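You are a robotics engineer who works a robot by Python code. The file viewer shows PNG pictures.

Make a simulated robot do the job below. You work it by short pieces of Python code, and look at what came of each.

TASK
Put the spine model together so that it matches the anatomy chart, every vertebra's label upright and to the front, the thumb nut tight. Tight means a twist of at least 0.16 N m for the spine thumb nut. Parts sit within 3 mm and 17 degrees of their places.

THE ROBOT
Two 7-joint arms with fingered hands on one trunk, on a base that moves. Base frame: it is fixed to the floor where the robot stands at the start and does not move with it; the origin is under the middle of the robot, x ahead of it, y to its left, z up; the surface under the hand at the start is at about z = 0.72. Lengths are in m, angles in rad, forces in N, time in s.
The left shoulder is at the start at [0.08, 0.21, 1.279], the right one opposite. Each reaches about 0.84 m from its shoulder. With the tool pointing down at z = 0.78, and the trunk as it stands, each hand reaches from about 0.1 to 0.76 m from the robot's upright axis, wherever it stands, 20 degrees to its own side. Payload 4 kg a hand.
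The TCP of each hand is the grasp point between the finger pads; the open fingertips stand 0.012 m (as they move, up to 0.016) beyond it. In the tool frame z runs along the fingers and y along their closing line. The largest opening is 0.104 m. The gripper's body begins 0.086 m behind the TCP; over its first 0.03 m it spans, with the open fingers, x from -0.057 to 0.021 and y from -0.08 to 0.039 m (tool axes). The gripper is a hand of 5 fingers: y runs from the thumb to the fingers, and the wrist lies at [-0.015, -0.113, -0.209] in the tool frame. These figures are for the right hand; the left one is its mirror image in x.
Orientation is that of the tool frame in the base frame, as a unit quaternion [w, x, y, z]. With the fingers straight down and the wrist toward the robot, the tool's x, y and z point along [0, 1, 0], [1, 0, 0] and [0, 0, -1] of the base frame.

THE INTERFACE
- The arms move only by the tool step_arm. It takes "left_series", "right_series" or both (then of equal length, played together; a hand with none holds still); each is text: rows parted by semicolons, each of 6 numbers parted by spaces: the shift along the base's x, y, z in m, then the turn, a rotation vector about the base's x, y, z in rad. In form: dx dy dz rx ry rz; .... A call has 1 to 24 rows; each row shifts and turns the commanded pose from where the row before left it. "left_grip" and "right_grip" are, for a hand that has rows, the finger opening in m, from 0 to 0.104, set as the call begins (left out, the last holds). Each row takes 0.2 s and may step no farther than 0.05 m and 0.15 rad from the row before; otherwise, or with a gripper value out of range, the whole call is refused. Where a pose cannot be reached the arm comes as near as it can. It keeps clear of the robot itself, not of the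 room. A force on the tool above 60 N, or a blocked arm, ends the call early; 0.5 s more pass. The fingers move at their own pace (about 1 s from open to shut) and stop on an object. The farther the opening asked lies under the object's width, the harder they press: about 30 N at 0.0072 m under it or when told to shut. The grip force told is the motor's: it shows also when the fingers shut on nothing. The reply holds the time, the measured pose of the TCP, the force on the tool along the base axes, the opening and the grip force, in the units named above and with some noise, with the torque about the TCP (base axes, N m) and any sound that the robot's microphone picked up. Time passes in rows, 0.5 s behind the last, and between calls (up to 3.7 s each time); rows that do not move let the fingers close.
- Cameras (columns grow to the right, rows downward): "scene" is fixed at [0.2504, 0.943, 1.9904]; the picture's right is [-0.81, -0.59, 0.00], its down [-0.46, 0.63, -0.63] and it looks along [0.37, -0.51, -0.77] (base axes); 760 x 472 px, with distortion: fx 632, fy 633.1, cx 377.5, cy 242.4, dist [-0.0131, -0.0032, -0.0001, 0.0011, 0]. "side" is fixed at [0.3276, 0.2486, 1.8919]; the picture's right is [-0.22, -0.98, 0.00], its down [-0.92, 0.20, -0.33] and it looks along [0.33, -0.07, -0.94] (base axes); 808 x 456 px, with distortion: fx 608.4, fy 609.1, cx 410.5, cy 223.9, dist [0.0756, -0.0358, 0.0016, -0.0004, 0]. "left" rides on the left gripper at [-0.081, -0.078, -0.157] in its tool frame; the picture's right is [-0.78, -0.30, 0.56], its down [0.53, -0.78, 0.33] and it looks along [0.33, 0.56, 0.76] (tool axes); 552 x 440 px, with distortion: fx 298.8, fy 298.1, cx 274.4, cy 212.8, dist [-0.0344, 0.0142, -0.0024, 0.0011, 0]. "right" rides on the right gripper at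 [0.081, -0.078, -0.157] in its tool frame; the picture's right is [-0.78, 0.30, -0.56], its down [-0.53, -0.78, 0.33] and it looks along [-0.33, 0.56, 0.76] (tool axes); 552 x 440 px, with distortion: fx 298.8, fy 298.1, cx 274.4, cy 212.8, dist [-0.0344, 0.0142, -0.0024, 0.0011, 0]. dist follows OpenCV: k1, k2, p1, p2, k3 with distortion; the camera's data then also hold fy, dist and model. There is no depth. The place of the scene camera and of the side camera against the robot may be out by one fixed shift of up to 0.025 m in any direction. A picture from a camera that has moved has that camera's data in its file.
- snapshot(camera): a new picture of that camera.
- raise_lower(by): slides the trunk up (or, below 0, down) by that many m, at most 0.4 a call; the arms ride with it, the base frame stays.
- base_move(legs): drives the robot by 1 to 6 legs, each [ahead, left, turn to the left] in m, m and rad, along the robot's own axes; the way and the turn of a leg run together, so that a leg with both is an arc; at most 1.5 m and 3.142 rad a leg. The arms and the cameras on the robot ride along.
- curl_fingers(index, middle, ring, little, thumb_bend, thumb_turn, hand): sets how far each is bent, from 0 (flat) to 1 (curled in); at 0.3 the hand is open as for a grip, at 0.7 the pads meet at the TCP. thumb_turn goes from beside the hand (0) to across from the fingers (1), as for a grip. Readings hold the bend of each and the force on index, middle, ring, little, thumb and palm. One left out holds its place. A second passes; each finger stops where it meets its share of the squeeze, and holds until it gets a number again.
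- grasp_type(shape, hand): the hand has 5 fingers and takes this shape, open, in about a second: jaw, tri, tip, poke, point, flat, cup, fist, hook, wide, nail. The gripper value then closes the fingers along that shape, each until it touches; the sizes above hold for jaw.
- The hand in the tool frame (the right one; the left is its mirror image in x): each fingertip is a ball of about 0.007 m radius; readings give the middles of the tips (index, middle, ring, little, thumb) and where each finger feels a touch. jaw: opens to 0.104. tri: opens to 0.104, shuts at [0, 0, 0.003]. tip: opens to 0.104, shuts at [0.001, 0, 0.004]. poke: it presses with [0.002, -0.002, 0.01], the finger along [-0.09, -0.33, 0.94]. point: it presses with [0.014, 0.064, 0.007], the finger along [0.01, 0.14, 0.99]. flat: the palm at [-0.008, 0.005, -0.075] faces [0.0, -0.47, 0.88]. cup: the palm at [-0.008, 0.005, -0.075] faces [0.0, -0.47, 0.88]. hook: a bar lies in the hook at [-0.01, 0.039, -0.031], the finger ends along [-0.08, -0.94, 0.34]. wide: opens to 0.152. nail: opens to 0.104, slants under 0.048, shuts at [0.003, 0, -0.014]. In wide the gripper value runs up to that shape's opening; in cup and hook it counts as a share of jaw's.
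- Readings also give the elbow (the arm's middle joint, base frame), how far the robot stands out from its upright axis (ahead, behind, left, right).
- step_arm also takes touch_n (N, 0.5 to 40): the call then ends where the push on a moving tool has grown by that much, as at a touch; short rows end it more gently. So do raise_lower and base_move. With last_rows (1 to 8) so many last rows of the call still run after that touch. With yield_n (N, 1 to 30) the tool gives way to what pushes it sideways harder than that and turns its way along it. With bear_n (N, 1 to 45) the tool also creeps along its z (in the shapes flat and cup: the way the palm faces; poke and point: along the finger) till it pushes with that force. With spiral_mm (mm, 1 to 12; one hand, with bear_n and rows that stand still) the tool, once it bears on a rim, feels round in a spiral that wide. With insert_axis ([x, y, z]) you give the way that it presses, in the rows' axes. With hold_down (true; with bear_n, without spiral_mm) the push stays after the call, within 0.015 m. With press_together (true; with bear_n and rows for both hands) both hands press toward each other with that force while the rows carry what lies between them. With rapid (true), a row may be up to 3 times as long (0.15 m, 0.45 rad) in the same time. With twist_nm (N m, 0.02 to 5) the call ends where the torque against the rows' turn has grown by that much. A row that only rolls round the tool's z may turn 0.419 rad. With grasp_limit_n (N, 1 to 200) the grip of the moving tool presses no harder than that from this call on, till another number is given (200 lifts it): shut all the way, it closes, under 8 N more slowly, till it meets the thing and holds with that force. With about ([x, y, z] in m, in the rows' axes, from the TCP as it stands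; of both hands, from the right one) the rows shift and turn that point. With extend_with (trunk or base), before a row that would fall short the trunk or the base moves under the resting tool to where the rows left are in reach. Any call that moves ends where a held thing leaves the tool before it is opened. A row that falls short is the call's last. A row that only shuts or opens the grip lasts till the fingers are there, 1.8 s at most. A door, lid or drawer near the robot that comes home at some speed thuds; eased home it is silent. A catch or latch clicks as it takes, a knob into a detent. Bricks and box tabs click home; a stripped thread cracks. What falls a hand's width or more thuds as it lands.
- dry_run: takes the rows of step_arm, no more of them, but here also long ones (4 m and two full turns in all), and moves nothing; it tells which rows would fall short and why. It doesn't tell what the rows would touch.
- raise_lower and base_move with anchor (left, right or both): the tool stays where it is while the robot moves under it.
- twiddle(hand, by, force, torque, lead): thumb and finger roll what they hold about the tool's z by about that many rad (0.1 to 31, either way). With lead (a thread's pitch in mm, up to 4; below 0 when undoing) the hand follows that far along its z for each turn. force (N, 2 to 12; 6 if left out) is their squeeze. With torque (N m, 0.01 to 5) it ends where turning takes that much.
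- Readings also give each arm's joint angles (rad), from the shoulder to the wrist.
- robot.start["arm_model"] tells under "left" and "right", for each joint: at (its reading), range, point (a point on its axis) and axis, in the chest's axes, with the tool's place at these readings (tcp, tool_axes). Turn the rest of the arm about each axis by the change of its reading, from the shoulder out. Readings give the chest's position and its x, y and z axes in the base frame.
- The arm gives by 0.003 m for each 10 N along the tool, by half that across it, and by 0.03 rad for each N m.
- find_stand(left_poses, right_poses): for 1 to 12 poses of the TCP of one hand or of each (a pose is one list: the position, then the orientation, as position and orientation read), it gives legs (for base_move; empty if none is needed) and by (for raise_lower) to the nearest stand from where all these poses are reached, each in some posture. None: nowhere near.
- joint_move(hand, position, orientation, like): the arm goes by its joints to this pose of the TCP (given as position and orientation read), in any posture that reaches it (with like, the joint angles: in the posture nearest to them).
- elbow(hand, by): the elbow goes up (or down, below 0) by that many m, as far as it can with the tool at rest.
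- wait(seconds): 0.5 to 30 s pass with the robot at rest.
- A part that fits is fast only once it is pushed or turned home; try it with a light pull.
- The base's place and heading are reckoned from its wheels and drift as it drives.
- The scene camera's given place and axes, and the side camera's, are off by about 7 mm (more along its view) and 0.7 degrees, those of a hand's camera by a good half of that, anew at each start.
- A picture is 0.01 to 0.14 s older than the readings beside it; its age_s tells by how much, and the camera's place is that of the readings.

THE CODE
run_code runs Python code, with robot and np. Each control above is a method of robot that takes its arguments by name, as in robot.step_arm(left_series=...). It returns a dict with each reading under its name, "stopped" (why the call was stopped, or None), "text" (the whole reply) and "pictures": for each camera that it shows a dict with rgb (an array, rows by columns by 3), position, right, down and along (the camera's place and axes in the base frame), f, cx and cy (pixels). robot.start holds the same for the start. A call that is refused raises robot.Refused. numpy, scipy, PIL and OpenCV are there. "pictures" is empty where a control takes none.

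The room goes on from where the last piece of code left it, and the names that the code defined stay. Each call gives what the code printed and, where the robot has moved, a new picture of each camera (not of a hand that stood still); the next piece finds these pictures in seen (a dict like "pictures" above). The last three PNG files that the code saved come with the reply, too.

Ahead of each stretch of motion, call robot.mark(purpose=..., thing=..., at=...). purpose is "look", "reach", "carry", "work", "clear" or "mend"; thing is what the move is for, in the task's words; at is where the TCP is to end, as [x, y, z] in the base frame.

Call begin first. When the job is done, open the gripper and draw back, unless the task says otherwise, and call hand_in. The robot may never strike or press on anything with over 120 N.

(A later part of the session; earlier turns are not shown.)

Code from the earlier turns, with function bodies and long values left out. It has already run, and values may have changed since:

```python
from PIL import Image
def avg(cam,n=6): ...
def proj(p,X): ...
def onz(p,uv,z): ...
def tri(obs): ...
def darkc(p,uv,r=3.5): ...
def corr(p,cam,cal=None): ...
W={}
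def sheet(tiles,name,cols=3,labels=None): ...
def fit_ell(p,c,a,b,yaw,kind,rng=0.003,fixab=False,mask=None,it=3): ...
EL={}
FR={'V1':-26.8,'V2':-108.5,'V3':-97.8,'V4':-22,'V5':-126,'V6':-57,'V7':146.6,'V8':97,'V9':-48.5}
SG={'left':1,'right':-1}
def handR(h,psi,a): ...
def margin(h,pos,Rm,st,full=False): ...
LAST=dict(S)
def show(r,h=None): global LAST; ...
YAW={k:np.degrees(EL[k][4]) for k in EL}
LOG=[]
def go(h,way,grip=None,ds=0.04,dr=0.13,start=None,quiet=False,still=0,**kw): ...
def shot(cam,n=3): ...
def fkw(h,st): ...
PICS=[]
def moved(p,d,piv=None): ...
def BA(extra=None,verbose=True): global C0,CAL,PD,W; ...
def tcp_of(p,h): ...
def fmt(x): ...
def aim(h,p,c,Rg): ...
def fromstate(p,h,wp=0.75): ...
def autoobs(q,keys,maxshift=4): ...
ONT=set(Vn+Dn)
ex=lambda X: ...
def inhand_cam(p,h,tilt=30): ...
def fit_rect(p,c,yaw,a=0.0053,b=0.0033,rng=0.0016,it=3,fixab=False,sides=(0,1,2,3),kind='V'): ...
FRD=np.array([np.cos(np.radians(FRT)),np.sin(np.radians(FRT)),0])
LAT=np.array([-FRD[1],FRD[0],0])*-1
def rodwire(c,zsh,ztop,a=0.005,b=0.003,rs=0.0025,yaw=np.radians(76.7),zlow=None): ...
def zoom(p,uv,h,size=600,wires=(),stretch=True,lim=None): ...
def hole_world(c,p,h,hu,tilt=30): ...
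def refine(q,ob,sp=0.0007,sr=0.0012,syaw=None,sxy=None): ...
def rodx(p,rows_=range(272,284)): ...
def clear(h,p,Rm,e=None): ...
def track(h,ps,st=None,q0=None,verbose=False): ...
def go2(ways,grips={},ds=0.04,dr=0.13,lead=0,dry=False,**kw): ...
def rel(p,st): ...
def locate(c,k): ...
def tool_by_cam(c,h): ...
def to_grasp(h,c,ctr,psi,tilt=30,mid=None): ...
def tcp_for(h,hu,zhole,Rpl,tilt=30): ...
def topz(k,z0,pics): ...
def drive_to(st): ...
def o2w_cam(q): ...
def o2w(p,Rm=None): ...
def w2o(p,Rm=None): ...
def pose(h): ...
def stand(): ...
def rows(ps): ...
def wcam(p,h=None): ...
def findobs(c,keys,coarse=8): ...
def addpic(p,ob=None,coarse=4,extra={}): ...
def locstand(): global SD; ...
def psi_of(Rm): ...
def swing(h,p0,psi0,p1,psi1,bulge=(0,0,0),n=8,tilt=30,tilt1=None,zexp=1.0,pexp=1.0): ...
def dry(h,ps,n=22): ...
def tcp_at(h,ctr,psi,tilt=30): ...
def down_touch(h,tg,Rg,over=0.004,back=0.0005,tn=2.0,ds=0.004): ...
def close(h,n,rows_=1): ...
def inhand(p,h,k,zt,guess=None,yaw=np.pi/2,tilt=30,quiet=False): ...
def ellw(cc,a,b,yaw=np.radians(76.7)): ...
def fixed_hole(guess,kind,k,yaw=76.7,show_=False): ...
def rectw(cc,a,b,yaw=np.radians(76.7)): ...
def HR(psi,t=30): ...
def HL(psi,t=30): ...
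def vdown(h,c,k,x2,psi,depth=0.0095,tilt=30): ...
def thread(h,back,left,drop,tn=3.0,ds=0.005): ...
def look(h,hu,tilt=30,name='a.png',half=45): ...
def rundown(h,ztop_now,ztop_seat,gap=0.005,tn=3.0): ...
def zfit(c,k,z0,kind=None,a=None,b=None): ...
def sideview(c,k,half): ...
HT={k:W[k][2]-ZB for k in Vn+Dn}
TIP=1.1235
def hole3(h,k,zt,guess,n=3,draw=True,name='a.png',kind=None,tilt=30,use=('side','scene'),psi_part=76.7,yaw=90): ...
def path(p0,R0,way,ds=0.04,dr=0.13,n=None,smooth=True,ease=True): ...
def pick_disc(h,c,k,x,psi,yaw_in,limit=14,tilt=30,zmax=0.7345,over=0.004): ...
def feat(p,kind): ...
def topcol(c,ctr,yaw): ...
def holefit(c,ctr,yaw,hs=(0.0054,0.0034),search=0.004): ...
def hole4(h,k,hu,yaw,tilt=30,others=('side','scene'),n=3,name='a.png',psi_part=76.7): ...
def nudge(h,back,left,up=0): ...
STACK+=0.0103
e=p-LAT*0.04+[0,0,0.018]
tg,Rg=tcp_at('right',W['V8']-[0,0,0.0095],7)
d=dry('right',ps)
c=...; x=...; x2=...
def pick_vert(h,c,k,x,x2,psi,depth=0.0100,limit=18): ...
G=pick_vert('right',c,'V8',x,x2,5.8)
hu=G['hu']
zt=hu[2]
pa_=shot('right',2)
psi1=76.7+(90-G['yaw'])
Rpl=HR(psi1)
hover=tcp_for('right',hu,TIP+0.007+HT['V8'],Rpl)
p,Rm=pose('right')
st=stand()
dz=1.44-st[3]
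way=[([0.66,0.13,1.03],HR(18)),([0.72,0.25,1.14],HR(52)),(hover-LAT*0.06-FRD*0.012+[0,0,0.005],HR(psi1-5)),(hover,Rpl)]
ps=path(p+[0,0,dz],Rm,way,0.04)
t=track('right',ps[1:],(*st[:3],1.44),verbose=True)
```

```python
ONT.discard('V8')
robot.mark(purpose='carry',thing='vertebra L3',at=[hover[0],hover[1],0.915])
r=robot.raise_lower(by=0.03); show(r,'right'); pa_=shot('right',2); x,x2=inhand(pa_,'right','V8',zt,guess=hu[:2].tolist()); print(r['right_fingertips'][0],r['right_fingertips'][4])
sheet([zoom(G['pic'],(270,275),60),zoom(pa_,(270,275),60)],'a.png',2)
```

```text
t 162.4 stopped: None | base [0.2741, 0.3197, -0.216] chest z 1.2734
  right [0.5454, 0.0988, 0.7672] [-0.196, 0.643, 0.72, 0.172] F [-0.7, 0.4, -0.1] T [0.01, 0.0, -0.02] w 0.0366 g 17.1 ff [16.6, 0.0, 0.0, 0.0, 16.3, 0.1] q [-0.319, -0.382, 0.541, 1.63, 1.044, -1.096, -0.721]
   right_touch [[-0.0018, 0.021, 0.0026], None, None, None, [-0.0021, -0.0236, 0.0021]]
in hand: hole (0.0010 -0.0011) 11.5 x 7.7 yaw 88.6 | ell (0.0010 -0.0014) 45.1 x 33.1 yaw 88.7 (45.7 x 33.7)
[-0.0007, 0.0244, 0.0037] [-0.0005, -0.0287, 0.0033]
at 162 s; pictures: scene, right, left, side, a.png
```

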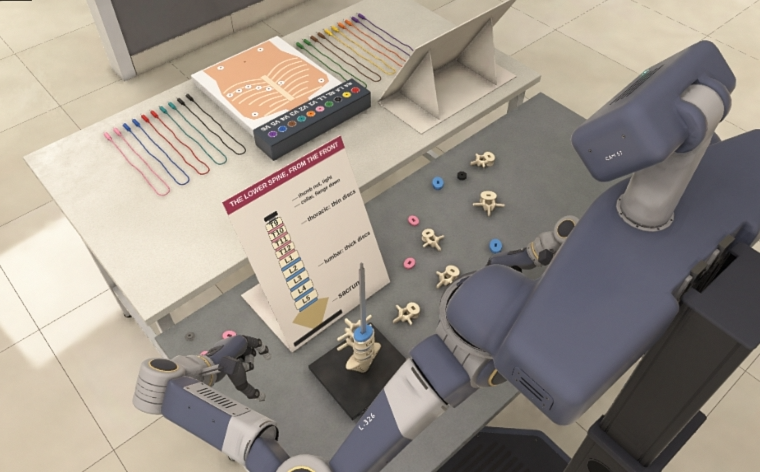

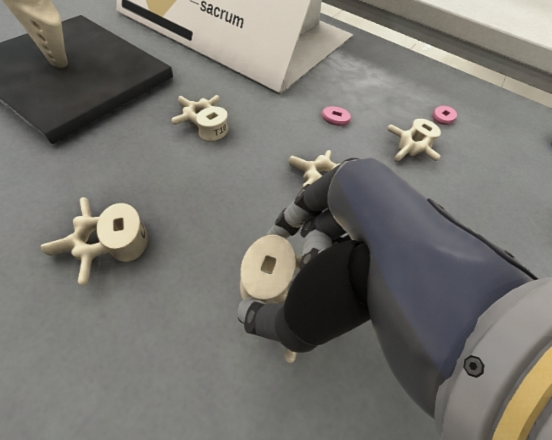

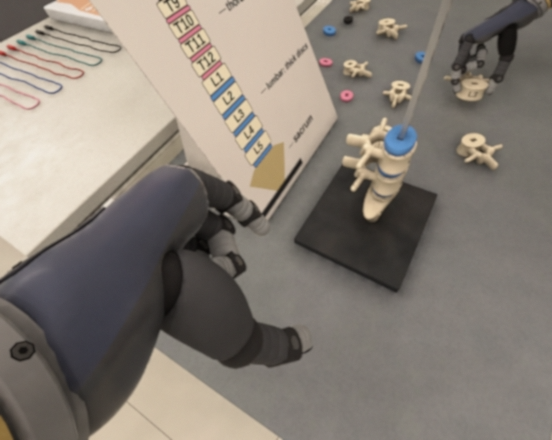

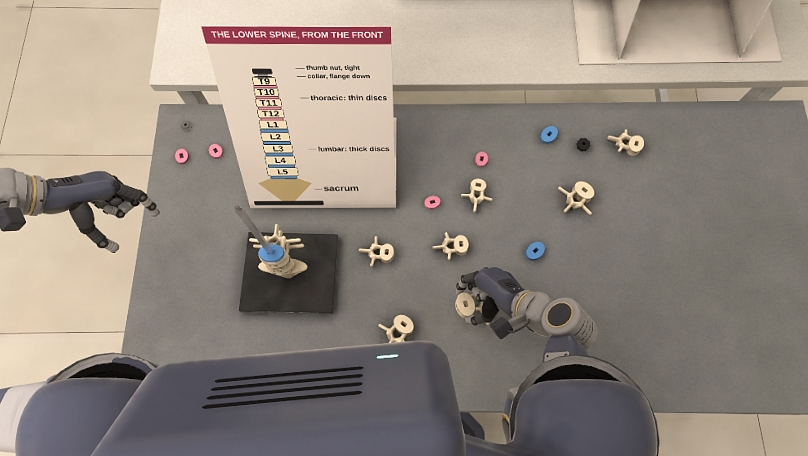

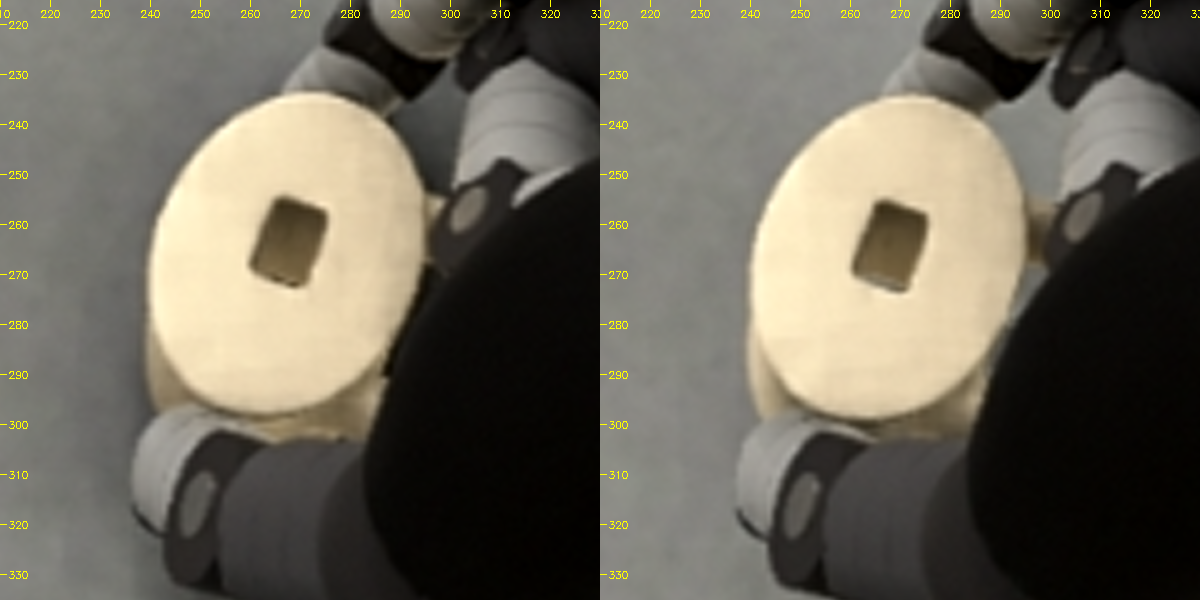

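```python
hu=np.array([0.001,-0.0012,zt])
r=robot.raise_lower(by=float(1.44-LAST['chest position'][2])); show(r,'right'); pa_=shot('right',2); x,x2=inhand(pa_,'right','V8',zt,guess=hu[:2].tolist())
if np.linalg.norm(x[:2]-hu[:2])<0.001:
    hu=np.r_[x[:2],zt]; psi1=76.7+90-np.degrees(x[4]); Rpl=HR(psi1); hover=tcp_for('right',hu,TIP+0.007+HT['V8'],Rpl)
    way=[([0.66,0.13,1.03],HR(18)),([0.73,0.25,1.14],HR(52)),(hover-LAT*0.06-FRD*0.015+[0,0,0.005],HR(psi1-5)),(hover,Rpl)]
    r=go('right',way,ds=0.04,still=2)
    if not r['stopped']: o_=hole4('right','V8',hu,90,others=('side','scene','left'))
```

```text
t 163.9 stopped: the held thing left the tool; the commanded pose is now the measured one | base [0.274, 0.3197, -0.216] chest z 1.3354
  right [0.5459, 0.1004, 0.8383] [-0.196, 0.643, 0.72, 0.172] F [0.3, -0.2, 0.7] T [-0.03, 0.02, 0.01] w 0.0133 g 18.2 ff [0.0, 0.0, 0.0, 0.1, 0.0, 0.0] q [-0.319, -0.387, 0.541, 1.663, 1.035, -1.112, -0.695]
in hand: hole (0.0031 -0.0063) 11.5 x 6.5 yaw 63.3 | ell (0.0020 -0.0084) 46.5 x 29.6 yaw 87.9 (45.7 x 33.7)
at 164 s; pictures: scene, right, left, side
```

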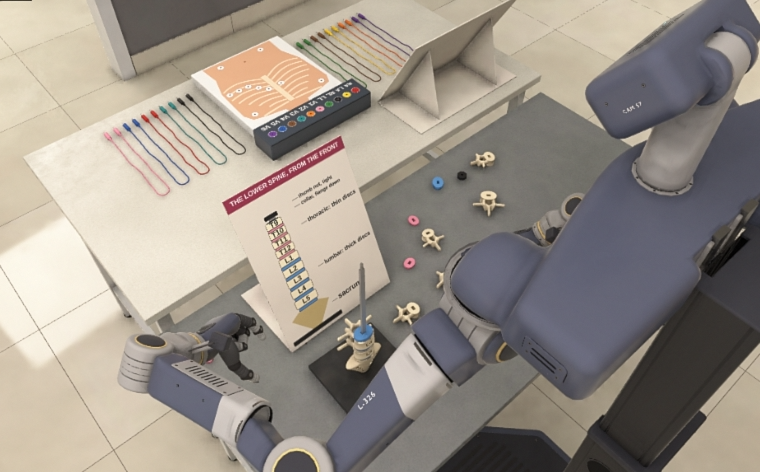

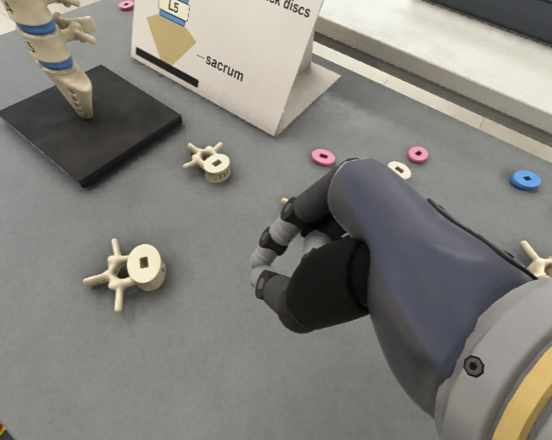

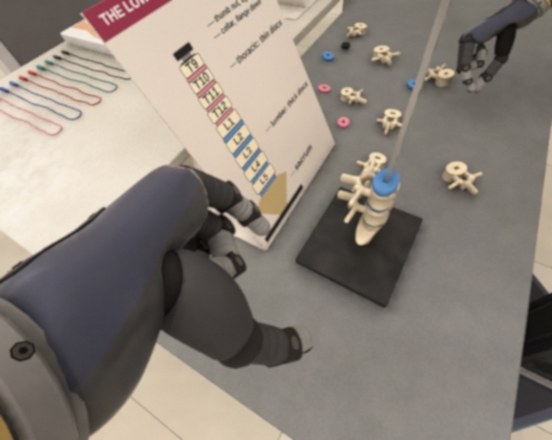

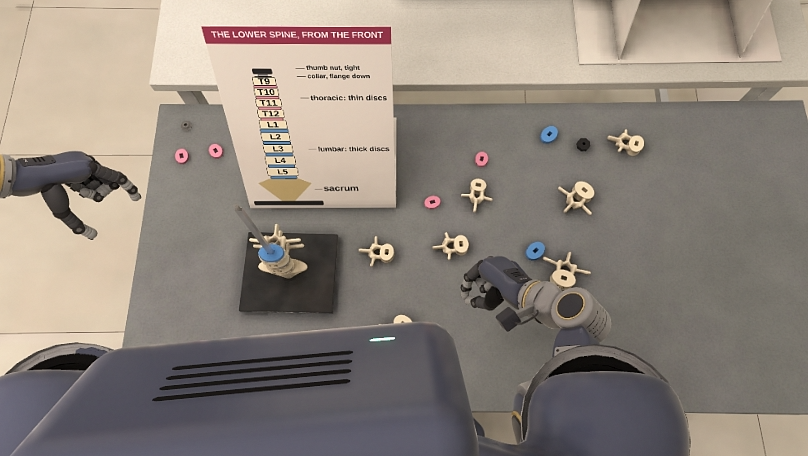

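```python
import time, inspect
ps_=corr(avg('side',6),'side'); pc_=corr(avg('scene',6),'scene'); pl_=shot('left',4); pr_=shot('right',4)
X=[0.555,-0.11,0.743]
t=[zoom(ps_,proj(ps_,X)[0],45),zoom(pc_,proj(pc_,X)[0],35),zoom(wcam(pl_),proj(wcam(pl_),X)[0],30)]
sheet(t,'a.png',3)
Image.fromarray(pr_['rgb']).resize((1104,880),Image.BICUBIC).save('b.png')
Image.fromarray(ps_['rgb']).resize((1616,912),Image.BICUBIC).save('c.png')
print(proj(wcam(pr_),X),pose('right'),LAST['right_joint angles'])
print(EL)
```

```text
[[489.2113 394.2336]] (array([0.5435, 0.0987, 0.8383]), array([[-0.0914,  0.9941, -0.0583],
       [ 0.8591,  0.1084,  0.5001],
       [ 0.5035, -0.0044, -0.864 ]])) [-0.319, -0.387, 0.541, 1.663, 1.035, -1.112, -0.695]
{'V1': array([0.8445, 0.5992, 0.024 , 0.0174, 1.1031]), 'V2': array([ 0.6828,  0.2246,  0.0173,  0.0144, -0.3041]), 'V3': array([ 0.6678,  0.0747,  0.0185,  0.0148, -0.1346]), 'V4': array([0.7857, 0.0085, 0.0163, 0.0138, 1.1863]), 'V5': array([ 0.8046, -0.3383,  0.0198,  0.0152, -0.6253]), 'V6': array([ 0.7259, -0.1995,  0.0216,  0.0161,  0.5729]), 'V7': array([ 0.4951, -0.056 ,  0.0251,  0.0179,  0.991 ]), 'V8': array([0.5385, 0.1022, 0.0228, 0.0169, 0.1251]), 'V9': array([0.5337, 0.2214, 0.0207, 0.0159, 0.7191]), 'B1': array([0.5283, 0.3433, 0.0207, 0.0155, 0.3494]), 'B2': array([ 0.9195,  0.091 ,  0.0209,  0.0154, -1.0052]), 'B3': array([ 0.8718, -0.1713,  0.0212,  0.0151, -0.9396]), 'B4': array([ 0.6256, -0.0699,  0.0212,  0.0153, -1.0454]), 'B5': array([ 0.5915, -0.2159,  0.021 ,  0.0155, -0.4387]), 'P1': array([0.9895, 0.6068, 0.0167, 0.0132, 0.0426]), 'P2': array([0.9869, 0.536 , 0.0165, 0.0132, 0.3249]), 'P3': array([ 0.8471, -0.0153,  0.017 ,  0.0132, -0.4698]), 'P4': array([ 0.7912,  0.1078,  0.0167,  0.0134, -1.4261])}
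at 164 s; pictures: a.png, b.png, c.png
```

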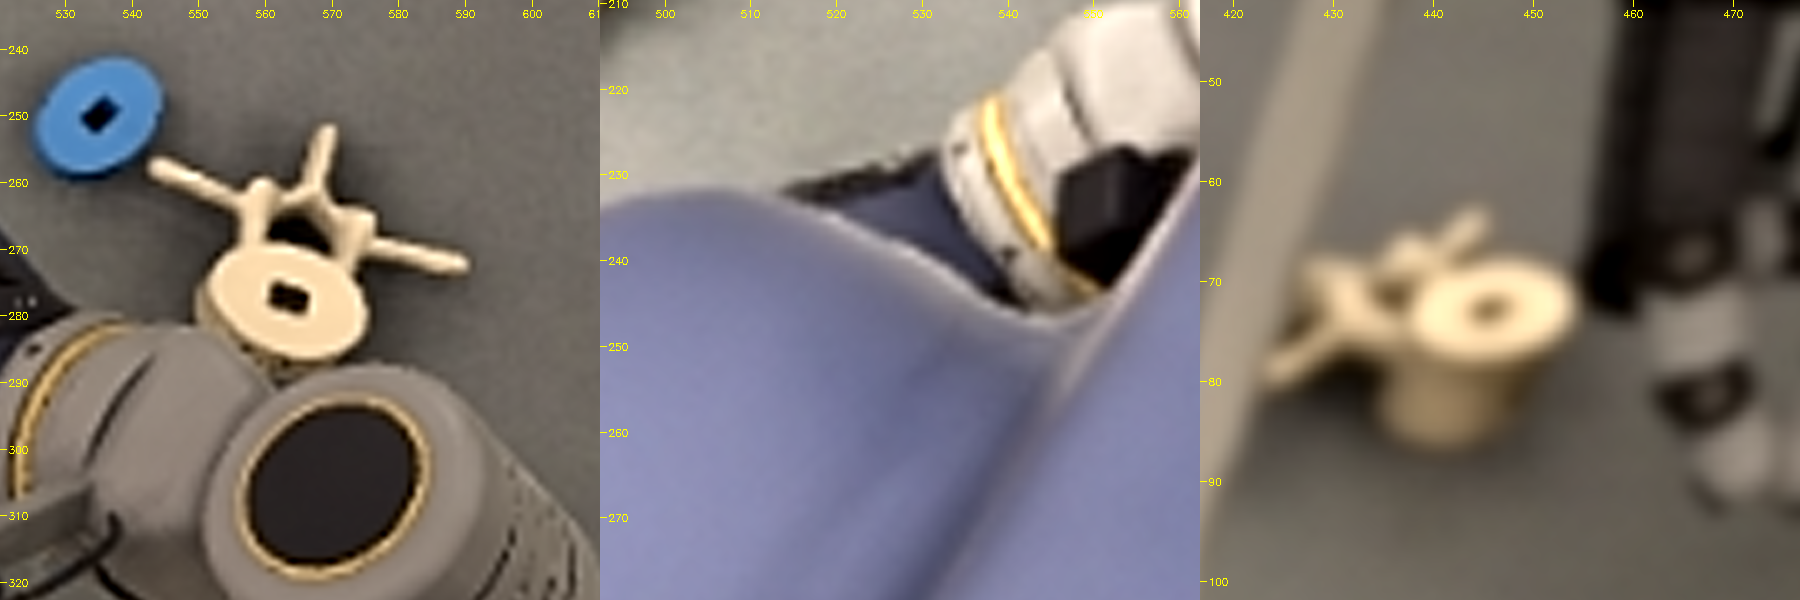

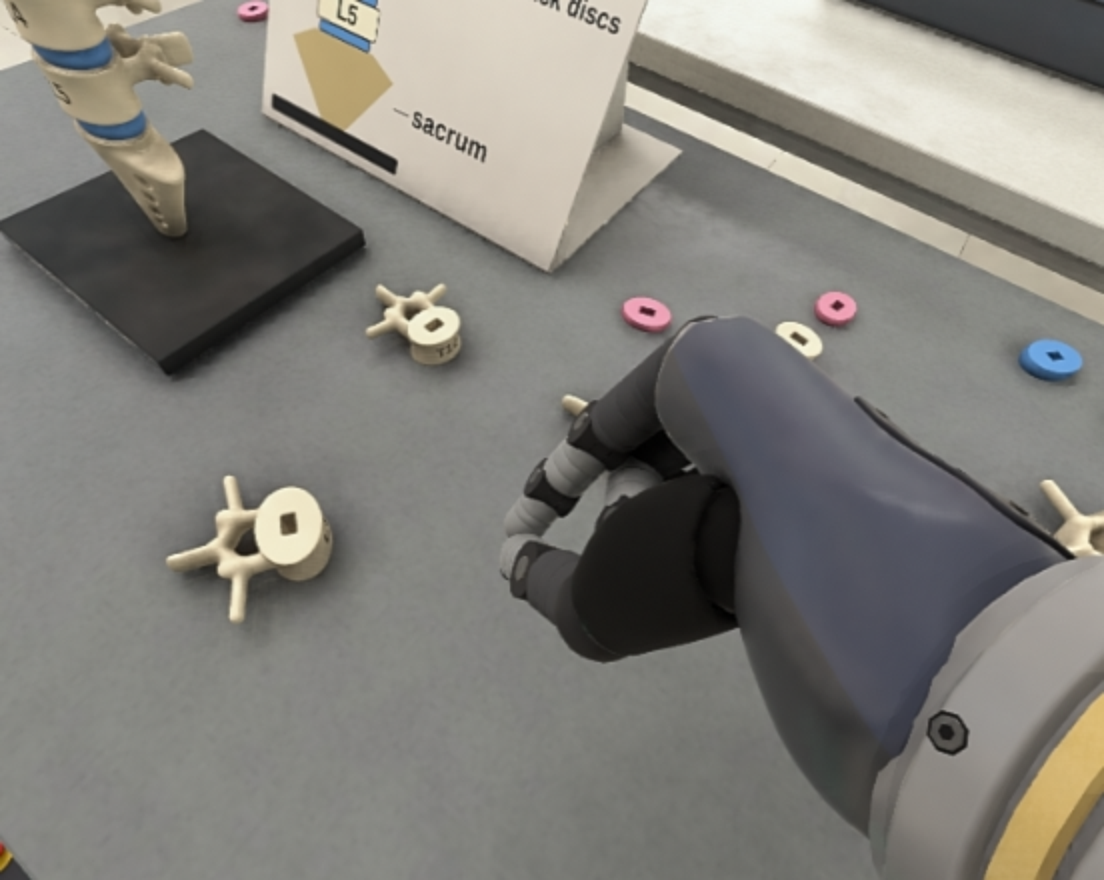

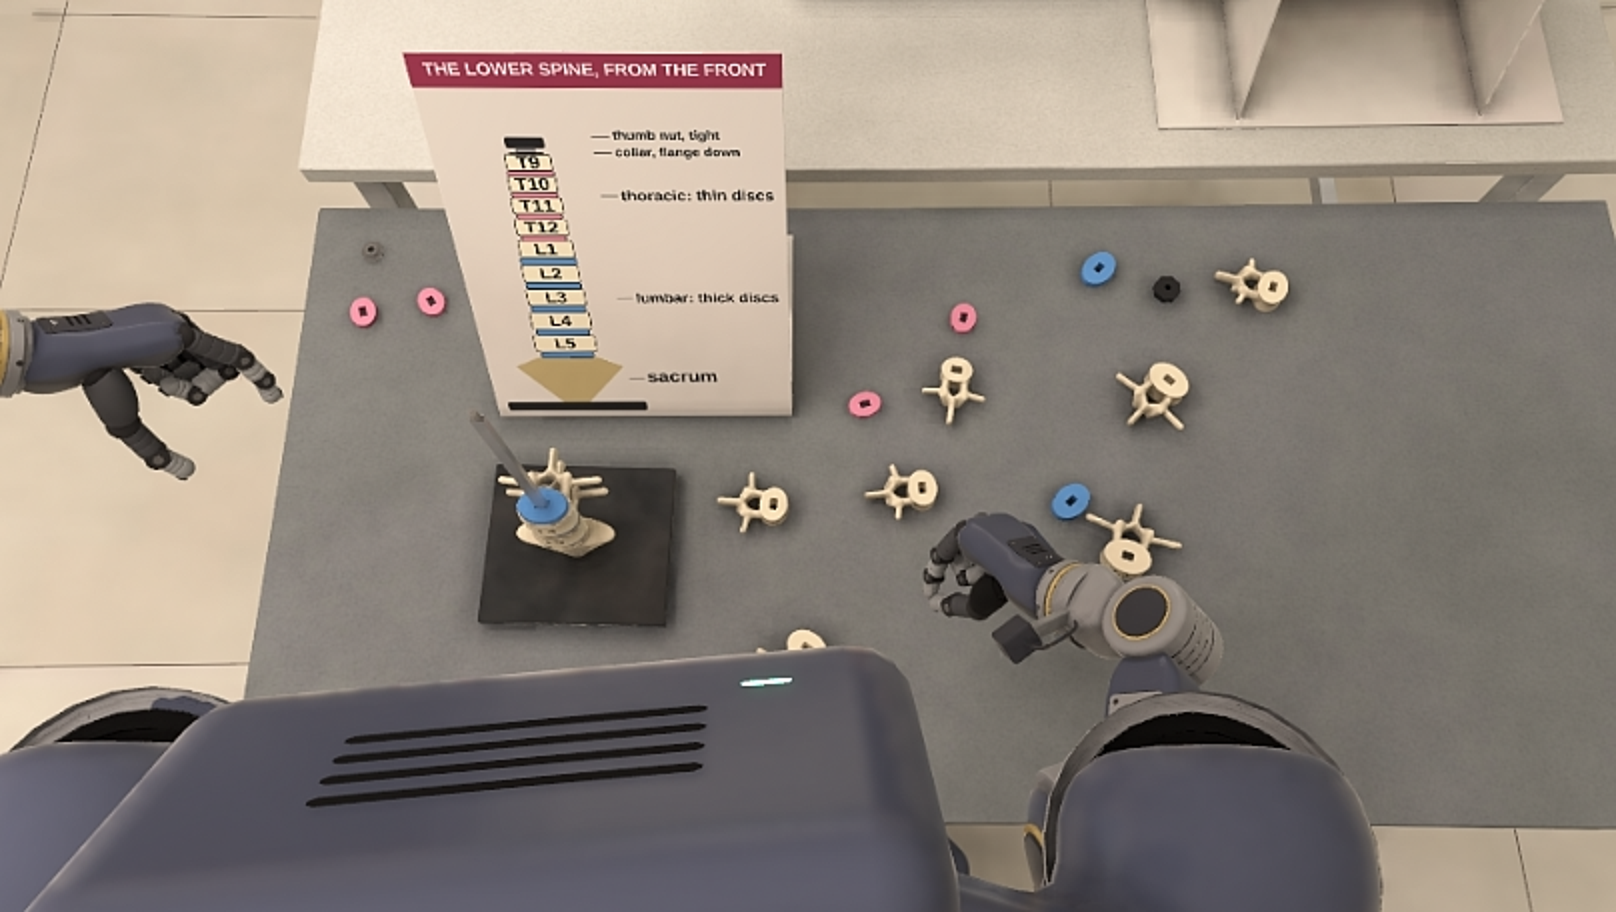

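```python
print(LAST['right_fingertips'],LAST['left_fingertips'])
print([k for k in LAST])
for i,p in enumerate(LOG):
    s=p['state']; h=p['cam']
    if h in('left','right') and s[h+'_grip_force']>2 and s[h+'_width']>0.02:
        Ru=handR(h,90,30); ft=np.array(s[h+'_fingertips'])@Ru.T*1000
        print(i,h,'t',s['time_s'],'w',s[h+'_width'],'g',s[h+'_grip_force'],'ff',s[h+'_finger forces'],'idx',ft[0].round(1),'th',ft[4].round(1),'z',s[h+'_position'][2])
```

```text
[[0.0028, 0.0019, -0.0007], [-0.0084, -0.0027, -0.0579], [-0.0248, -0.0037, -0.0657], [-0.0371, -0.0061, -0.071], [0.0002, -0.0073, -0.0005]] [[-0.0001, 0.0398, 0.0035], [0.0078, -0.0044, -0.0476], [0.0249, -0.0065, -0.0549], [0.0363, -0.0076, -0.0621], [-0.0002, -0.0424, 0.0027]]
['stopped', 'text', 'time_s', 'left_position', 'left_orientation', 'left_ft_force', 'left_wrist_torque', 'left_width', 'left_grip_force', 'left_shape', 'left_bend', 'left_finger forces', 'left_fingertips', 'left_joint angles', 'left_elbow', 'right_position', 'right_orientation', 'right_ft_force', 'right_wrist_torque', 'right_width', 'right_grip_force', 'right_shape', 'right_bend', 'right_finger forces', 'right_fingertips', 'right_joint angles', 'right_elbow', 'trunk travel left (down, up)', 'robot x, y, heading', 'stands out', 'chest position', 'chest axes', 'pictures', 'arm_model', "left joints allow a turn about the tool's z of", 'left_touch', 'stopped in row 3 (left hand)', 'left_mean force', 'right_mean force', 'stopped in row 11 (left hand)', 'stopped in row 7 (left hand)', "right joints allow a turn about the tool's z of", 'right_touch', 'stopped in row 8 (right hand)', 'heard', 'stopped in row 4 (right hand)', 'stopped in row 11 (right hand)']
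2 left t 7.2 w 0.0382 g 5.7 ff [3.1, 0.1, 0.0, 0.0, 3.3, 0.1] idx [ 2.2 21.9 -3.1] th [  1.5 -33.2  -2.6] z 0.733
3 left t 8.6 w 0.0379 g 5.5 ff [5.0, 0.0, 0.0, 0.1, 5.1, 0.0] idx [ 1.6 20.5 -3.7] th [  1.5 -33.2  -2.6] z 0.7718
4 left t 11.9 w 0.0357 g 5.4 ff [4.8, 0.0, 0.0, 0.0, 4.8, 0.0] idx [ 1.6 20.5 -3.7] th [  2.4 -32.3  -2.2] z 1.1433
5 left t 12.9 w 0.0357 g 5.4 ff [4.9, 0.1, 0.0, 0.0, 4.8, 0.1] idx [ 1.6 20.5 -3.7] th [  2.4 -32.3  -2.2] z 1.1391
6 left t 15.2 w 0.0363 g 5.2 ff [4.9, 0.0, 0.1, 0.0, 5.1, 0.1] idx [ 3.2 20.6 -2.6] th [  1.6 -32.7  -2.8] z 1.1217
7 left t 17.3 w 0.0376 g 5.5 ff [5.2, 0.0, 0.0, 0.1, 5.3, 0.0] idx [ 1.9 20.2 -3.4] th [  2.9 -32.8  -1.7] z 1.0985
8 left t 21.9 w 0.0362 g 10.9 ff [9.6, 0.0, 0.0, 0.0, 9.2, 0.1] idx [ 1.5 20.8 -3.5] th [  0.5 -32.   -2.4] z 1.0069
9 left t 25.1 w 0.037 g 5.3 ff [5.7, 0.0, 0.0, 0.1, 4.0, 0.0] idx [ 1.5 20.8 -3.5] th [  0.5 -32.   -2.4] z 0.8393
15 left t 36.2 w 0.0416 g 17.6 ff [16.3, 0.0, 0.0, 0.1, 16.6, 0.0] idx [ 3.2 24.1 -2.8] th [  2.  -34.5  -2.4] z 0.7345
16 left t 43.5 w 0.0406 g 17.8 ff [16.6, 0.0, 0.0, 0.1, 16.9, 0.0] idx [ 3.2 24.1 -2.8] th [  2.  -34.5  -2.4] z 1.1455
17 left t 46.0 w 0.0403 g 17.8 ff [16.9, 0.0, 0.0, 0.0, 17.1, 0.0] idx [ 3.2 24.1 -2.8] th [  1.8 -33.5  -3.2] z 1.098
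18 left t 50.7 w 0.0404 g 17.8 ff [16.8, 0.0, 0.0, 0.0, 17.4, 0.0] idx [ 3.2 24.1 -2.8] th [  2.1 -33.7  -1.8] z 0.8396
25 right t 64.6 w 0.037 g 8.5 ff [4.6, 0.0, 0.0, 0.0, 6.3, 0.0] idx [-2.4 21.6 -3. ] th [ -2.  -32.8  -3.3] z 0.7329
26 right t 72.9 w 0.0362 g 5.4 ff [4.8, 0.0, 0.1, 0.0, 4.7, 0.1] idx [-1.9 21.6 -3.7] th [ -2.6 -31.8  -1.9] z 1.1435
29 right t 74.0 w 0.0362 g 5.7 ff [4.7, 0.0, 0.1, 0.0, 4.7, 0.0] idx [-1.9 21.6 -3.7] th [ -2.6 -31.8  -1.9] z 1.1413
32 right t 76.6 w 0.0362 g 5.7 ff [4.7, 0.0, 0.0, 0.0, 4.5, 0.0] idx [-1.9 21.6 -3.7] th [ -2.6 -31.8  -1.9] z 1.0998
33 right t 81.1 w 0.0381 g 5.6 ff [6.3, 0.0, 0.0, 0.0, 4.9, 0.0] idx [-2.2 22.3 -3.8] th [ -2.  -30.6  -2.9] z 0.8634
36 left t 92.9 w 0.0391 g 17.8 ff [15.9, 0.0, 0.0, 0.1, 16.2, 0.0] idx [ 3.1 25.7 -3.4] th [  1.1 -29.8  -2.6] z 0.7381
37 left t 106.1 w 0.0378 g 17.9 ff [16.2, 0.0, 0.1, 0.1, 16.4, 0.0] idx [ 2.1 24.6 -2.8] th [  1.1 -29.8  -2.6] z 1.1544
40 left t 107.0 w 0.0378 g 17.6 ff [16.2, 0.0, 0.0, 0.0, 16.5, 0.0] idx [ 2.1 24.6 -2.8] th [  1.1 -29.8  -2.6] z 1.1473
41 left t 109.6 w 0.0383 g 18.1 ff [16.7, 0.1, 0.0, 0.1, 17.3, 0.0] idx [ 2.6 26.6 -2.8] th [  2.9 -30.6  -2.1] z 1.1
42 left t 113.8 w 0.0382 g 17.4 ff [16.9, 0.0, 0.0, 0.0, 17.1, 0.0] idx [ 3.4 24.9 -3.2] th [  2.9 -30.6  -2.1] z 0.8824
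49 right t 123.4 w 0.0384 g 5.9 ff [4.8, 0.0, 0.0, 0.0, 4.9, 0.1] idx [-1.8 23.6 -3.1] th [ -3.  -28.1  -1.5] z 0.7313
56 right t 138.1 w 0.0261 g 6.4 ff [6.5, 0.1, 0.1, 0.1, 6.3, 0.0] idx [-2.  19.  -3.9] th [ -3.3 -23.7  -2. ] z 0.7314
57 right t 141.4 w 0.0261 g 6.7 ff [6.1, 0.0, 0.0, 0.0, 6.0, 0.1] idx [-2.  19.  -3.9] th [ -3.3 -23.7  -2. ] z 0.9464
58 right t 144.3 w 0.0265 g 6.4 ff [5.3, 0.0, 0.0, 0.0, 5.3, 0.0] idx [-2.  19.  -3.9] th [ -1.5 -23.   -2. ] z 1.1463
60 right t 144.3 w 0.0265 g 6.4 ff [5.3, 0.0, 0.0, 0.0, 5.3, 0.0] idx [-2.  19.  -3.9] th [ -1.5 -23.   -2. ] z 1.1463
62 right t 147.2 w 0.0263 g 8.6 ff [5.0, 0.0, 0.1, 0.1, 6.3, 0.1] idx [-2.  19.  -3.9] th [ -2.3 -23.5  -2.6] z 1.098
66 right t 161.3 w 0.0379 g 18.4 ff [17.4, 0.0, 0.0, 0.1, 17.1, 0.1] idx [-1.2 24.4 -3.6] th [ -2.1 -29.4  -3. ] z 0.7372
67 right t 161.3 w 0.0379 g 18.4 ff [17.4, 0.0, 0.0, 0.1, 17.1, 0.1] idx [-1.2 24.4 -3.6] th [ -2.1 -29.4  -3. ] z 0.7372
68 right t 162.4 w 0.0366 g 17.1 ff [16.6, 0.0, 0.0, 0.0, 16.3, 0.1] idx [-1.2 24.4 -3.6] th [ -1.2 -28.7  -3.1] z 0.7672
at 164 s; pictures: none, as the robot has not moved
```

```python
tiles=[]
for i,k,zt in [(35,'V1',0.0058),(36,'V1',0.0058),(42,'V1',0.0058),(65,'V8',0.0057),(66,'V8',0.0057),(68,'V8',0.0057)]:
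    p=LOG[i]; h=p['cam']; print(i,h,p['state']['time_s'],p['state'][h+'_width'],end=' ')
    try: inhand(p,h,k,zt)
    except Exception as e: print(e)
    tiles.append(zoom(p,(270,275),75))
sheet(tiles,'a.png',3)
for i,k,zt in [(14,'V7',0.0096),(15,'V7',0.0096),(16,'V7',0.0096),(17,'V7',0.0096),(18,'V7',0.0096),(37,'V1',0.0058),(41,'V1',0.0058)]:
    p=LOG[i]; h=p['cam']; print(i,h,p['state']['time_s'],p['state'][h+'_width'],end=' ')
    try: inhand(p,h,k,zt)
    except Exception as e: print(e)
```

```text
35 left 90.7 0.071 in hand: hole (0.0032 -0.0042) 10.9 x 6.8 yaw 90.4 | ell (0.0032 -0.0043) 48.0 x 34.5 yaw 89.9 (48.0 x 34.8)
36 left 92.9 0.0391 in hand: hole (0.0039 -0.0021) 10.8 x 6.8 yaw 90.0 | ell (0.0040 -0.0022) 47.9 x 34.6 yaw 89.6 (48.0 x 34.8)
42 left 113.8 0.0382 in hand: hole (0.0041 -0.0017) 12.0 x 6.7 yaw 82.0 | ell (0.0059 -0.0023) 47.8 x 34.6 yaw 90.7 (48.0 x 34.8)
65 right 159.0 0.0695 in hand: hole (-0.0015 -0.0027) 11.5 x 7.7 yaw 90.0 | ell (-0.0013 -0.0031) 45.2 x 33.2 yaw 89.1 (45.7 x 33.7)
66 right 161.3 0.0379 in hand: hole (0.0006 -0.0007) 11.6 x 7.8 yaw 88.7 | ell (0.0007 -0.0009) 45.1 x 33.3 yaw 87.3 (45.7 x 33.7)
68 right 162.4 0.0366 in hand: hole (0.0010 -0.0011) 11.5 x 7.7 yaw 88.5 | ell (0.0010 -0.0014) 45.1 x 33.1 yaw 88.7 (45.7 x 33.7)
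14 left 34.1 0.0717 in hand: hole (0.0021 -0.0026) 11.5 x 7.5 yaw 90.4 | ell (0.0021 -0.0026) 48.9 x 34.7 yaw 89.6 (50.2 x 35.8)
15 left 36.2 0.0416 in hand: hole (0.0030 -0.0048) 11.7 x 7.6 yaw 89.9 | ell (0.0030 -0.0048) 49.8 x 35.4 yaw 90.1 (50.2 x 35.8)
16 left 43.5 0.0406 in hand: hole (0.0045 -0.0044) 11.1 x 7.4 yaw 89.8 | ell (0.0044 -0.0045) 49.8 x 34.5 yaw 91.5 (50.2 x 35.8)
17 left 46.0 0.0403 in hand: hole (0.0046 -0.0048) 10.6 x 7.8 yaw 89.1 | ell (0.0047 -0.0043) 49.7 x 34.5 yaw 91.7 (50.2 x 35.8)
18 left 50.7 0.0404 in hand: hole (0.0045 -0.0070) 7.2 x 8.5 yaw 88.9 | ell (0.0046 -0.0042) 49.8 x 35.5 yaw 91.7 (50.2 x 35.8)
37 left 106.1 0.0378 in hand: hole (0.0048 -0.0017) 10.4 x 7.0 yaw 90.5 | ell (0.0050 -0.0021) 47.6 x 34.1 yaw 88.6 (48.0 x 34.8)
41 left 109.6 0.0383 in hand: hole (0.0052 -0.0009) 12.7 x 7.8 yaw 90.7 | ell (0.0054 -0.0018) 47.7 x 34.3 yaw 90.0 (48.0 x 34.8)
at 164 s; pictures: a.png
```

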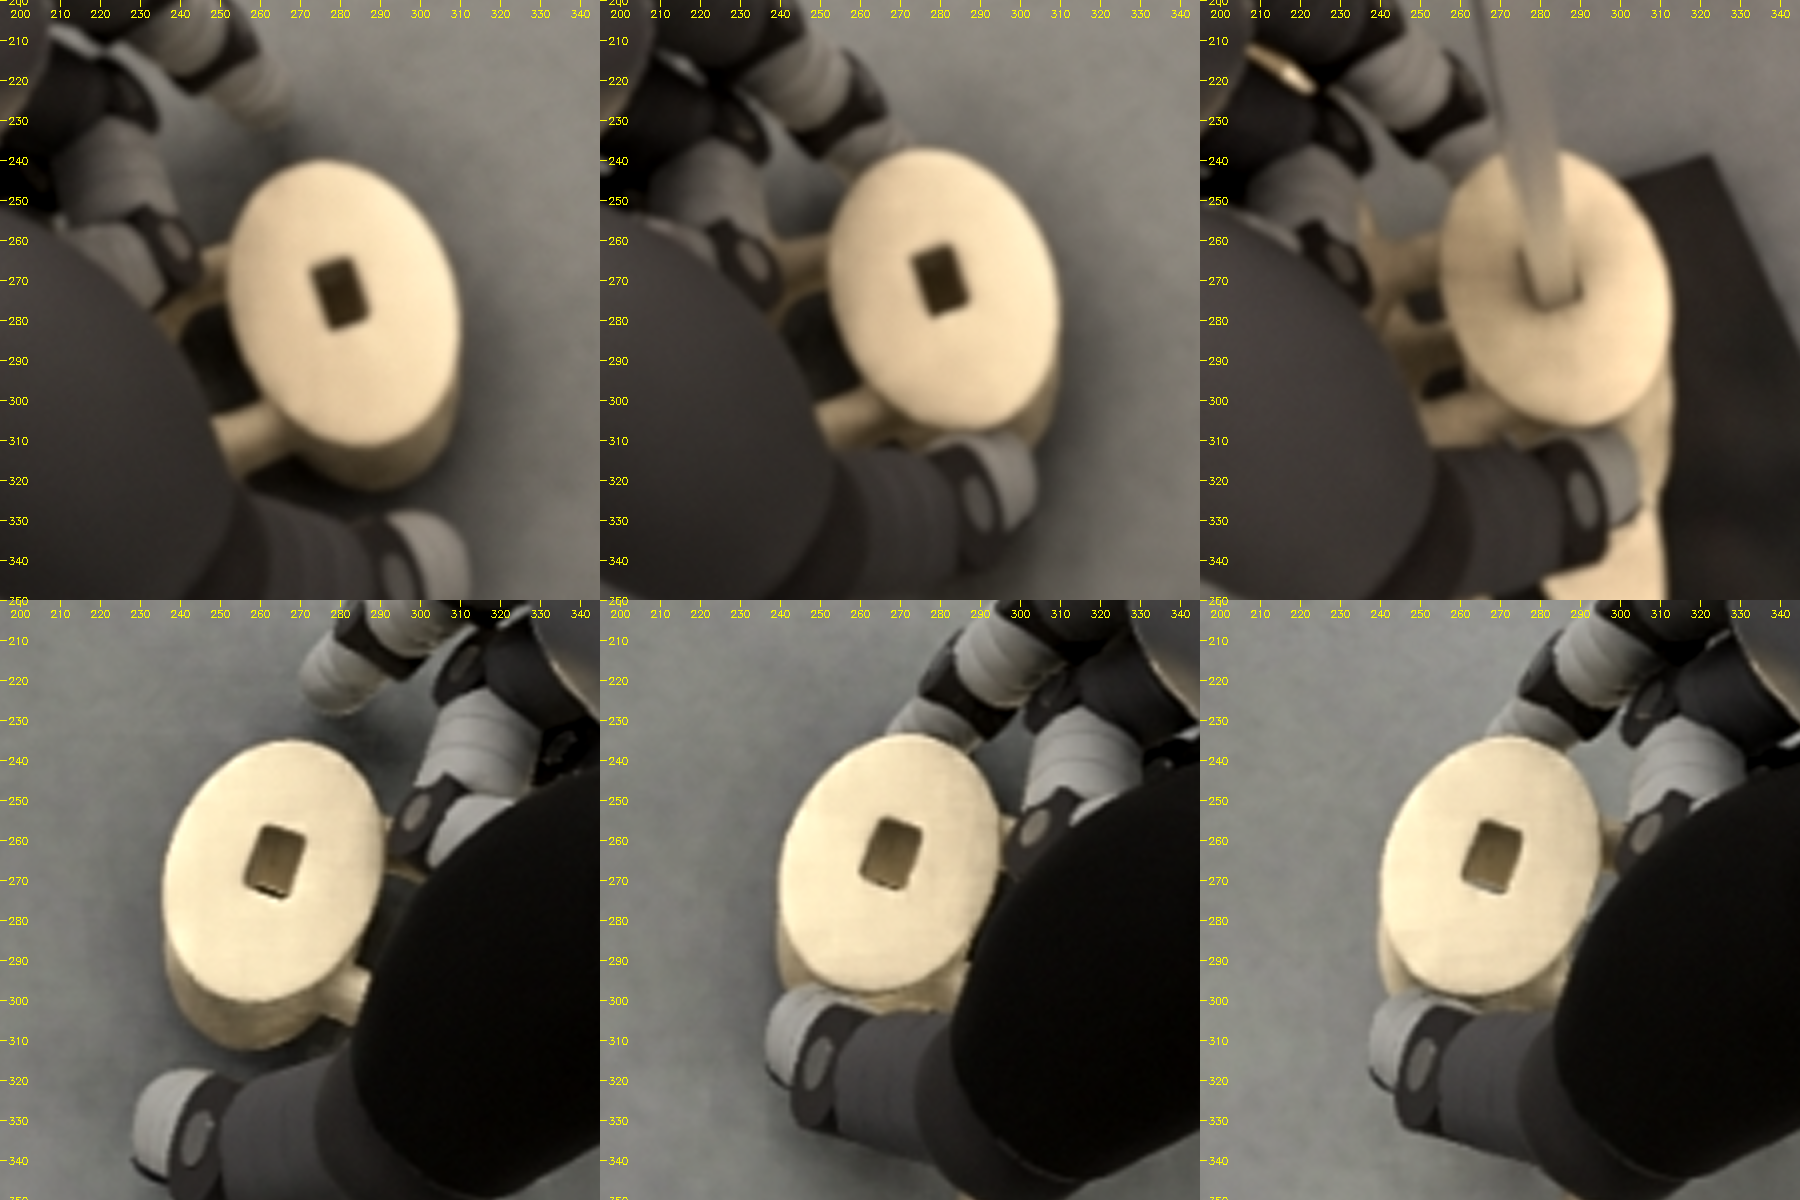

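```python
cl_=wcam(pl_); ob=findobs(cl_,ONT,3); cl_,d=refine(cl_,ob); print(list(ob),d)
zt=0.718+HT['V8']
c0=onz(ps_,darkc(ps_,(563.7,277.5),3.5),zt)[0]; print(c0)
x2,e,n=fit_ell(ps_,c0,EL['V8'][2],EL['V8'][3],np.radians(60),'V',0.003); print(fmt(x2),e,n)
for nm,a,b in [('hole',(563.7,277.5),(446,73)),('spinous',(569.5,252.3),(423.3,79.6)),('transv R',(589.5,272.3),(444.5,63.8))]:
    print(nm,tri([(ps_,np.array(a)),(cl_,np.array(b))]))
# B4 check
print(locate(ps_,'B4'))
for k in sorted(ONT):
    for nm,c in(('side',ps_),):
        ob=autoobs(c,[k],3)
        if k in ob: print(k,(onz(c,ob[k][0],W[k][2])[0]-W[k]).round(4),end='; ')
cr_=wcam(pr_)
sheet([zoom(cr_,proj(cr_,W['V9'])[0]+[-15,8],50),zoom(ps_,proj(ps_,W['V6'])[0]+[-5,5],30),zoom(ps_,proj(ps_,c0)[0]+[3,-8],30)],'a.png',3)
```

```text
['V2', 'B3', 'V6', 'P4', 'V3', 'V4', 'V9'] [-0.0007 -0.0003  0.0003 -0.0001  0.001  -0.001 ]
[ 0.5562 -0.1071  0.7429]
(0.5559 -0.1070) 45.8 x 33.2 yaw 57.6 0.21551196833635156 84
hole (array([ 0.555 , -0.107 ,  0.7428]), [array([-0.06,  0.47]), array([-0.32, -0.2 ])])
spinous (array([ 0.604 , -0.1439,  0.7012]), [array([-0.44,  4.16]), array([-2.62, -1.75])])
transv R (array([ 0.5561, -0.1614,  0.736 ]), [array([-0.03,  0.27]), array([-0.17, -0.11])])
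B4 hole (0.6251 -0.0728) 8.9 x 6.8 yaw -59.7 | ell (0.6249 -0.0725) 43.8 x 30.9 yaw -61.9 map [ 0.6249 -0.0733  0.7279]
(array([ 0.6251, -0.0728,  0.0045,  0.0034, -1.0416]), array([ 0.6249, -0.0725,  0.0219,  0.0155, -1.0811]))
B3 [ 0. -0. -0.]; B4 [0.0003 0.0003 0.    ]; P1 [-0.0001 -0.0001  0.    ]; P2 [-0.     -0.0001 -0.    ]; P3 [ 0.0001 -0.0001  0.    ]; P4 [ 0.     -0.0001  0.    ]; V2 [-0.0003 -0.0001 -0.    ]; V3 [-0.0001  0.0004  0.    ]; V4 [ 0.0001  0.0001 -0.    ]; V5 [ 0.  0. -0.]; V6 [ 0.0001 -0.0002  0.    ];
at 164 s; pictures: a.png
```

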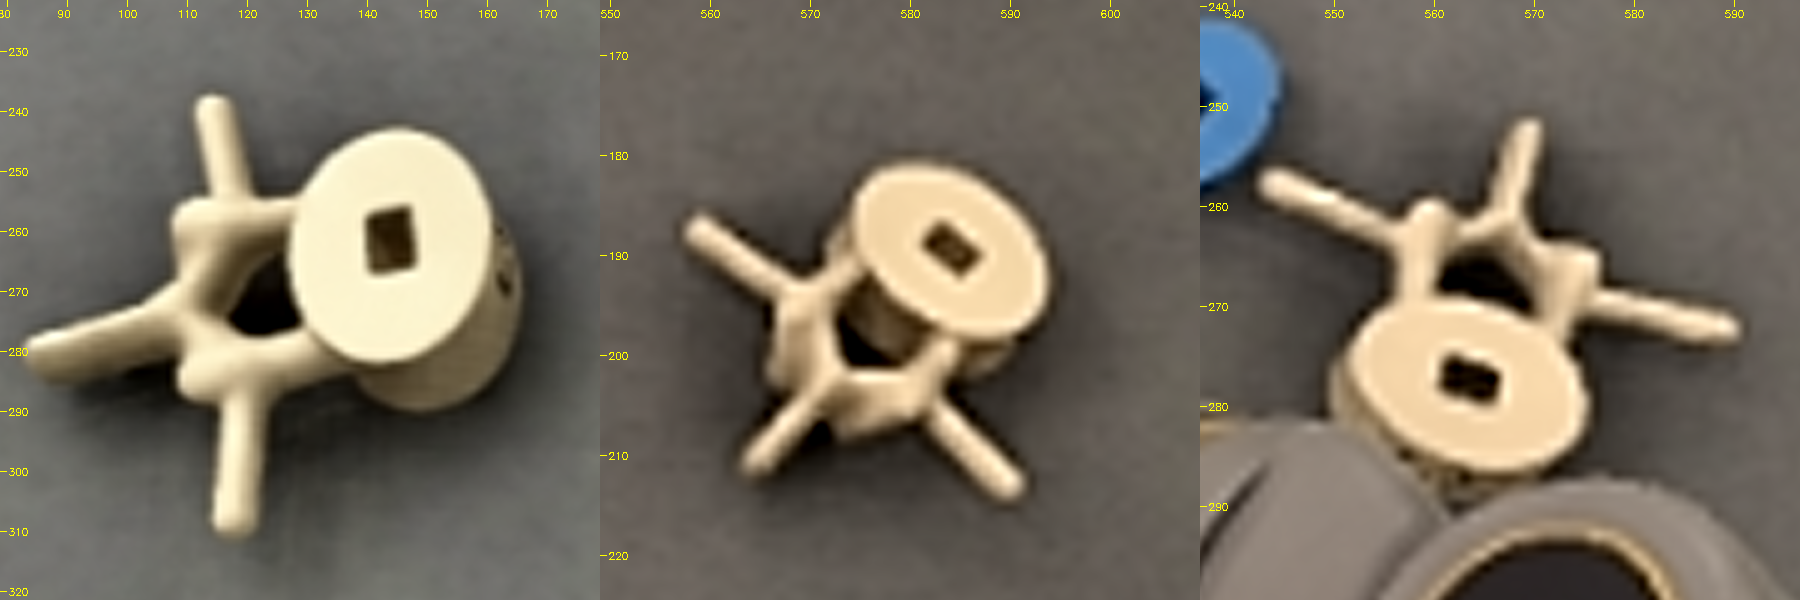

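```python
W['V8']=np.array([0.5557,-0.1070,0.718+HT['V8']]); EL['V8'][4]=np.radians(57.6); EL['V8'][:2]=W['V8'][:2]; print(FR,YAW)
FR['V8']=147.6; YAW['V8']=57.6
for P_ in PICS: P_['obs'].pop('V8',None)
ONT.add('V8')
st=stand(); print(st)
p1,R1=tcp_at('right',W['V8']+[0,0,-0.010],57.6)
for z in (1.2,1.25,1.3,1.335,1.38,1.44): print(z,margin('right',p1,R1,(*st[:3],z),True))
p0,R0=pose('right'); ph=p1+[0,0,0.034]
way=swing('right',p0,psi_of(R0),ph,57.6,bulge=(0,0,0.015),n=6)
ps=path(p0,R0,way,0.04,0.13); print(len(ps),track('right',ps[1:])); print(dry('right',ps))
print([w[0].round(3) for w in way])
```

```text
{'V1': -26.8, 'V2': -108.5, 'V3': -97.8, 'V4': -22, 'V5': -126, 'V6': -57, 'V7': 146.6, 'V8': 97, 'V9': -48.5} {'V1': np.float64(63.200807919126), 'V2': np.float64(-17.42276783297354), 'V3': np.float64(-7.712623064179495), 'V4': np.float64(67.9714028931428), 'V5': np.float64(-35.82666923545674), 'V6': np.float64(32.82238042698312), 'V7': np.float64(56.7811209978361), 'V8': np.float64(7.170552953676232), 'V9': np.float64(41.20075297697243), 'B1': np.float64(20.016303162057632), 'B2': np.float64(-57.592901624624375), 'B3': np.float64(-53.835852616659764), 'B4': np.float64(-59.89511943152102), 'B5': np.float64(-25.135867207639865), 'P1': np.float64(2.442084158842066), 'P2': np.float64(18.612738633285055), 'P3': np.float64(-26.919054367438367), 'P4': np.float64(-81.70771793390738)}
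(np.float64(0.2728374125575452), np.float64(0.3194828739145413), np.float64(-0.22147347655445562), 1.3354)
1.2 (np.float64(0.46188154609755616), array([ 1.0698,  1.0873, -1.8777,  0.7119,  2.1428, -1.4951, -1.5251]), array([ 0.3595, -0.166 ,  1.0659]))
1.25 (np.float64(0.1940151905201612), array([ 0.9291,  0.9948, -1.8944,  0.444 ,  2.2009, -1.4909, -1.6783]), array([ 0.3905, -0.1433,  1.0919]))
1.3 -1
1.335 -1
1.38 -1
1.44 -1
11 ('unreachable', array([ 0.5583, -0.0972,  0.7739]))
right hand would fall short: row 10 (row 10: joint 4 at its end (1 is at the shoulder); short by 0.009 m and 0.035 rad; the last pose is in reach with the trunk moved by -0.1 m; with extend_with the robot looks for a place from which the rows are in reach)
[array([0.549, 0.073, 0.835]), array([0.552, 0.045, 0.829]), array([0.554, 0.012, 0.819]), array([ 0.556, -0.023,  0.806]), array([ 0.557, -0.062,  0.79 ]), array([ 0.559, -0.105,  0.77 ])]
at 164 s; pictures: scene, right, side
```

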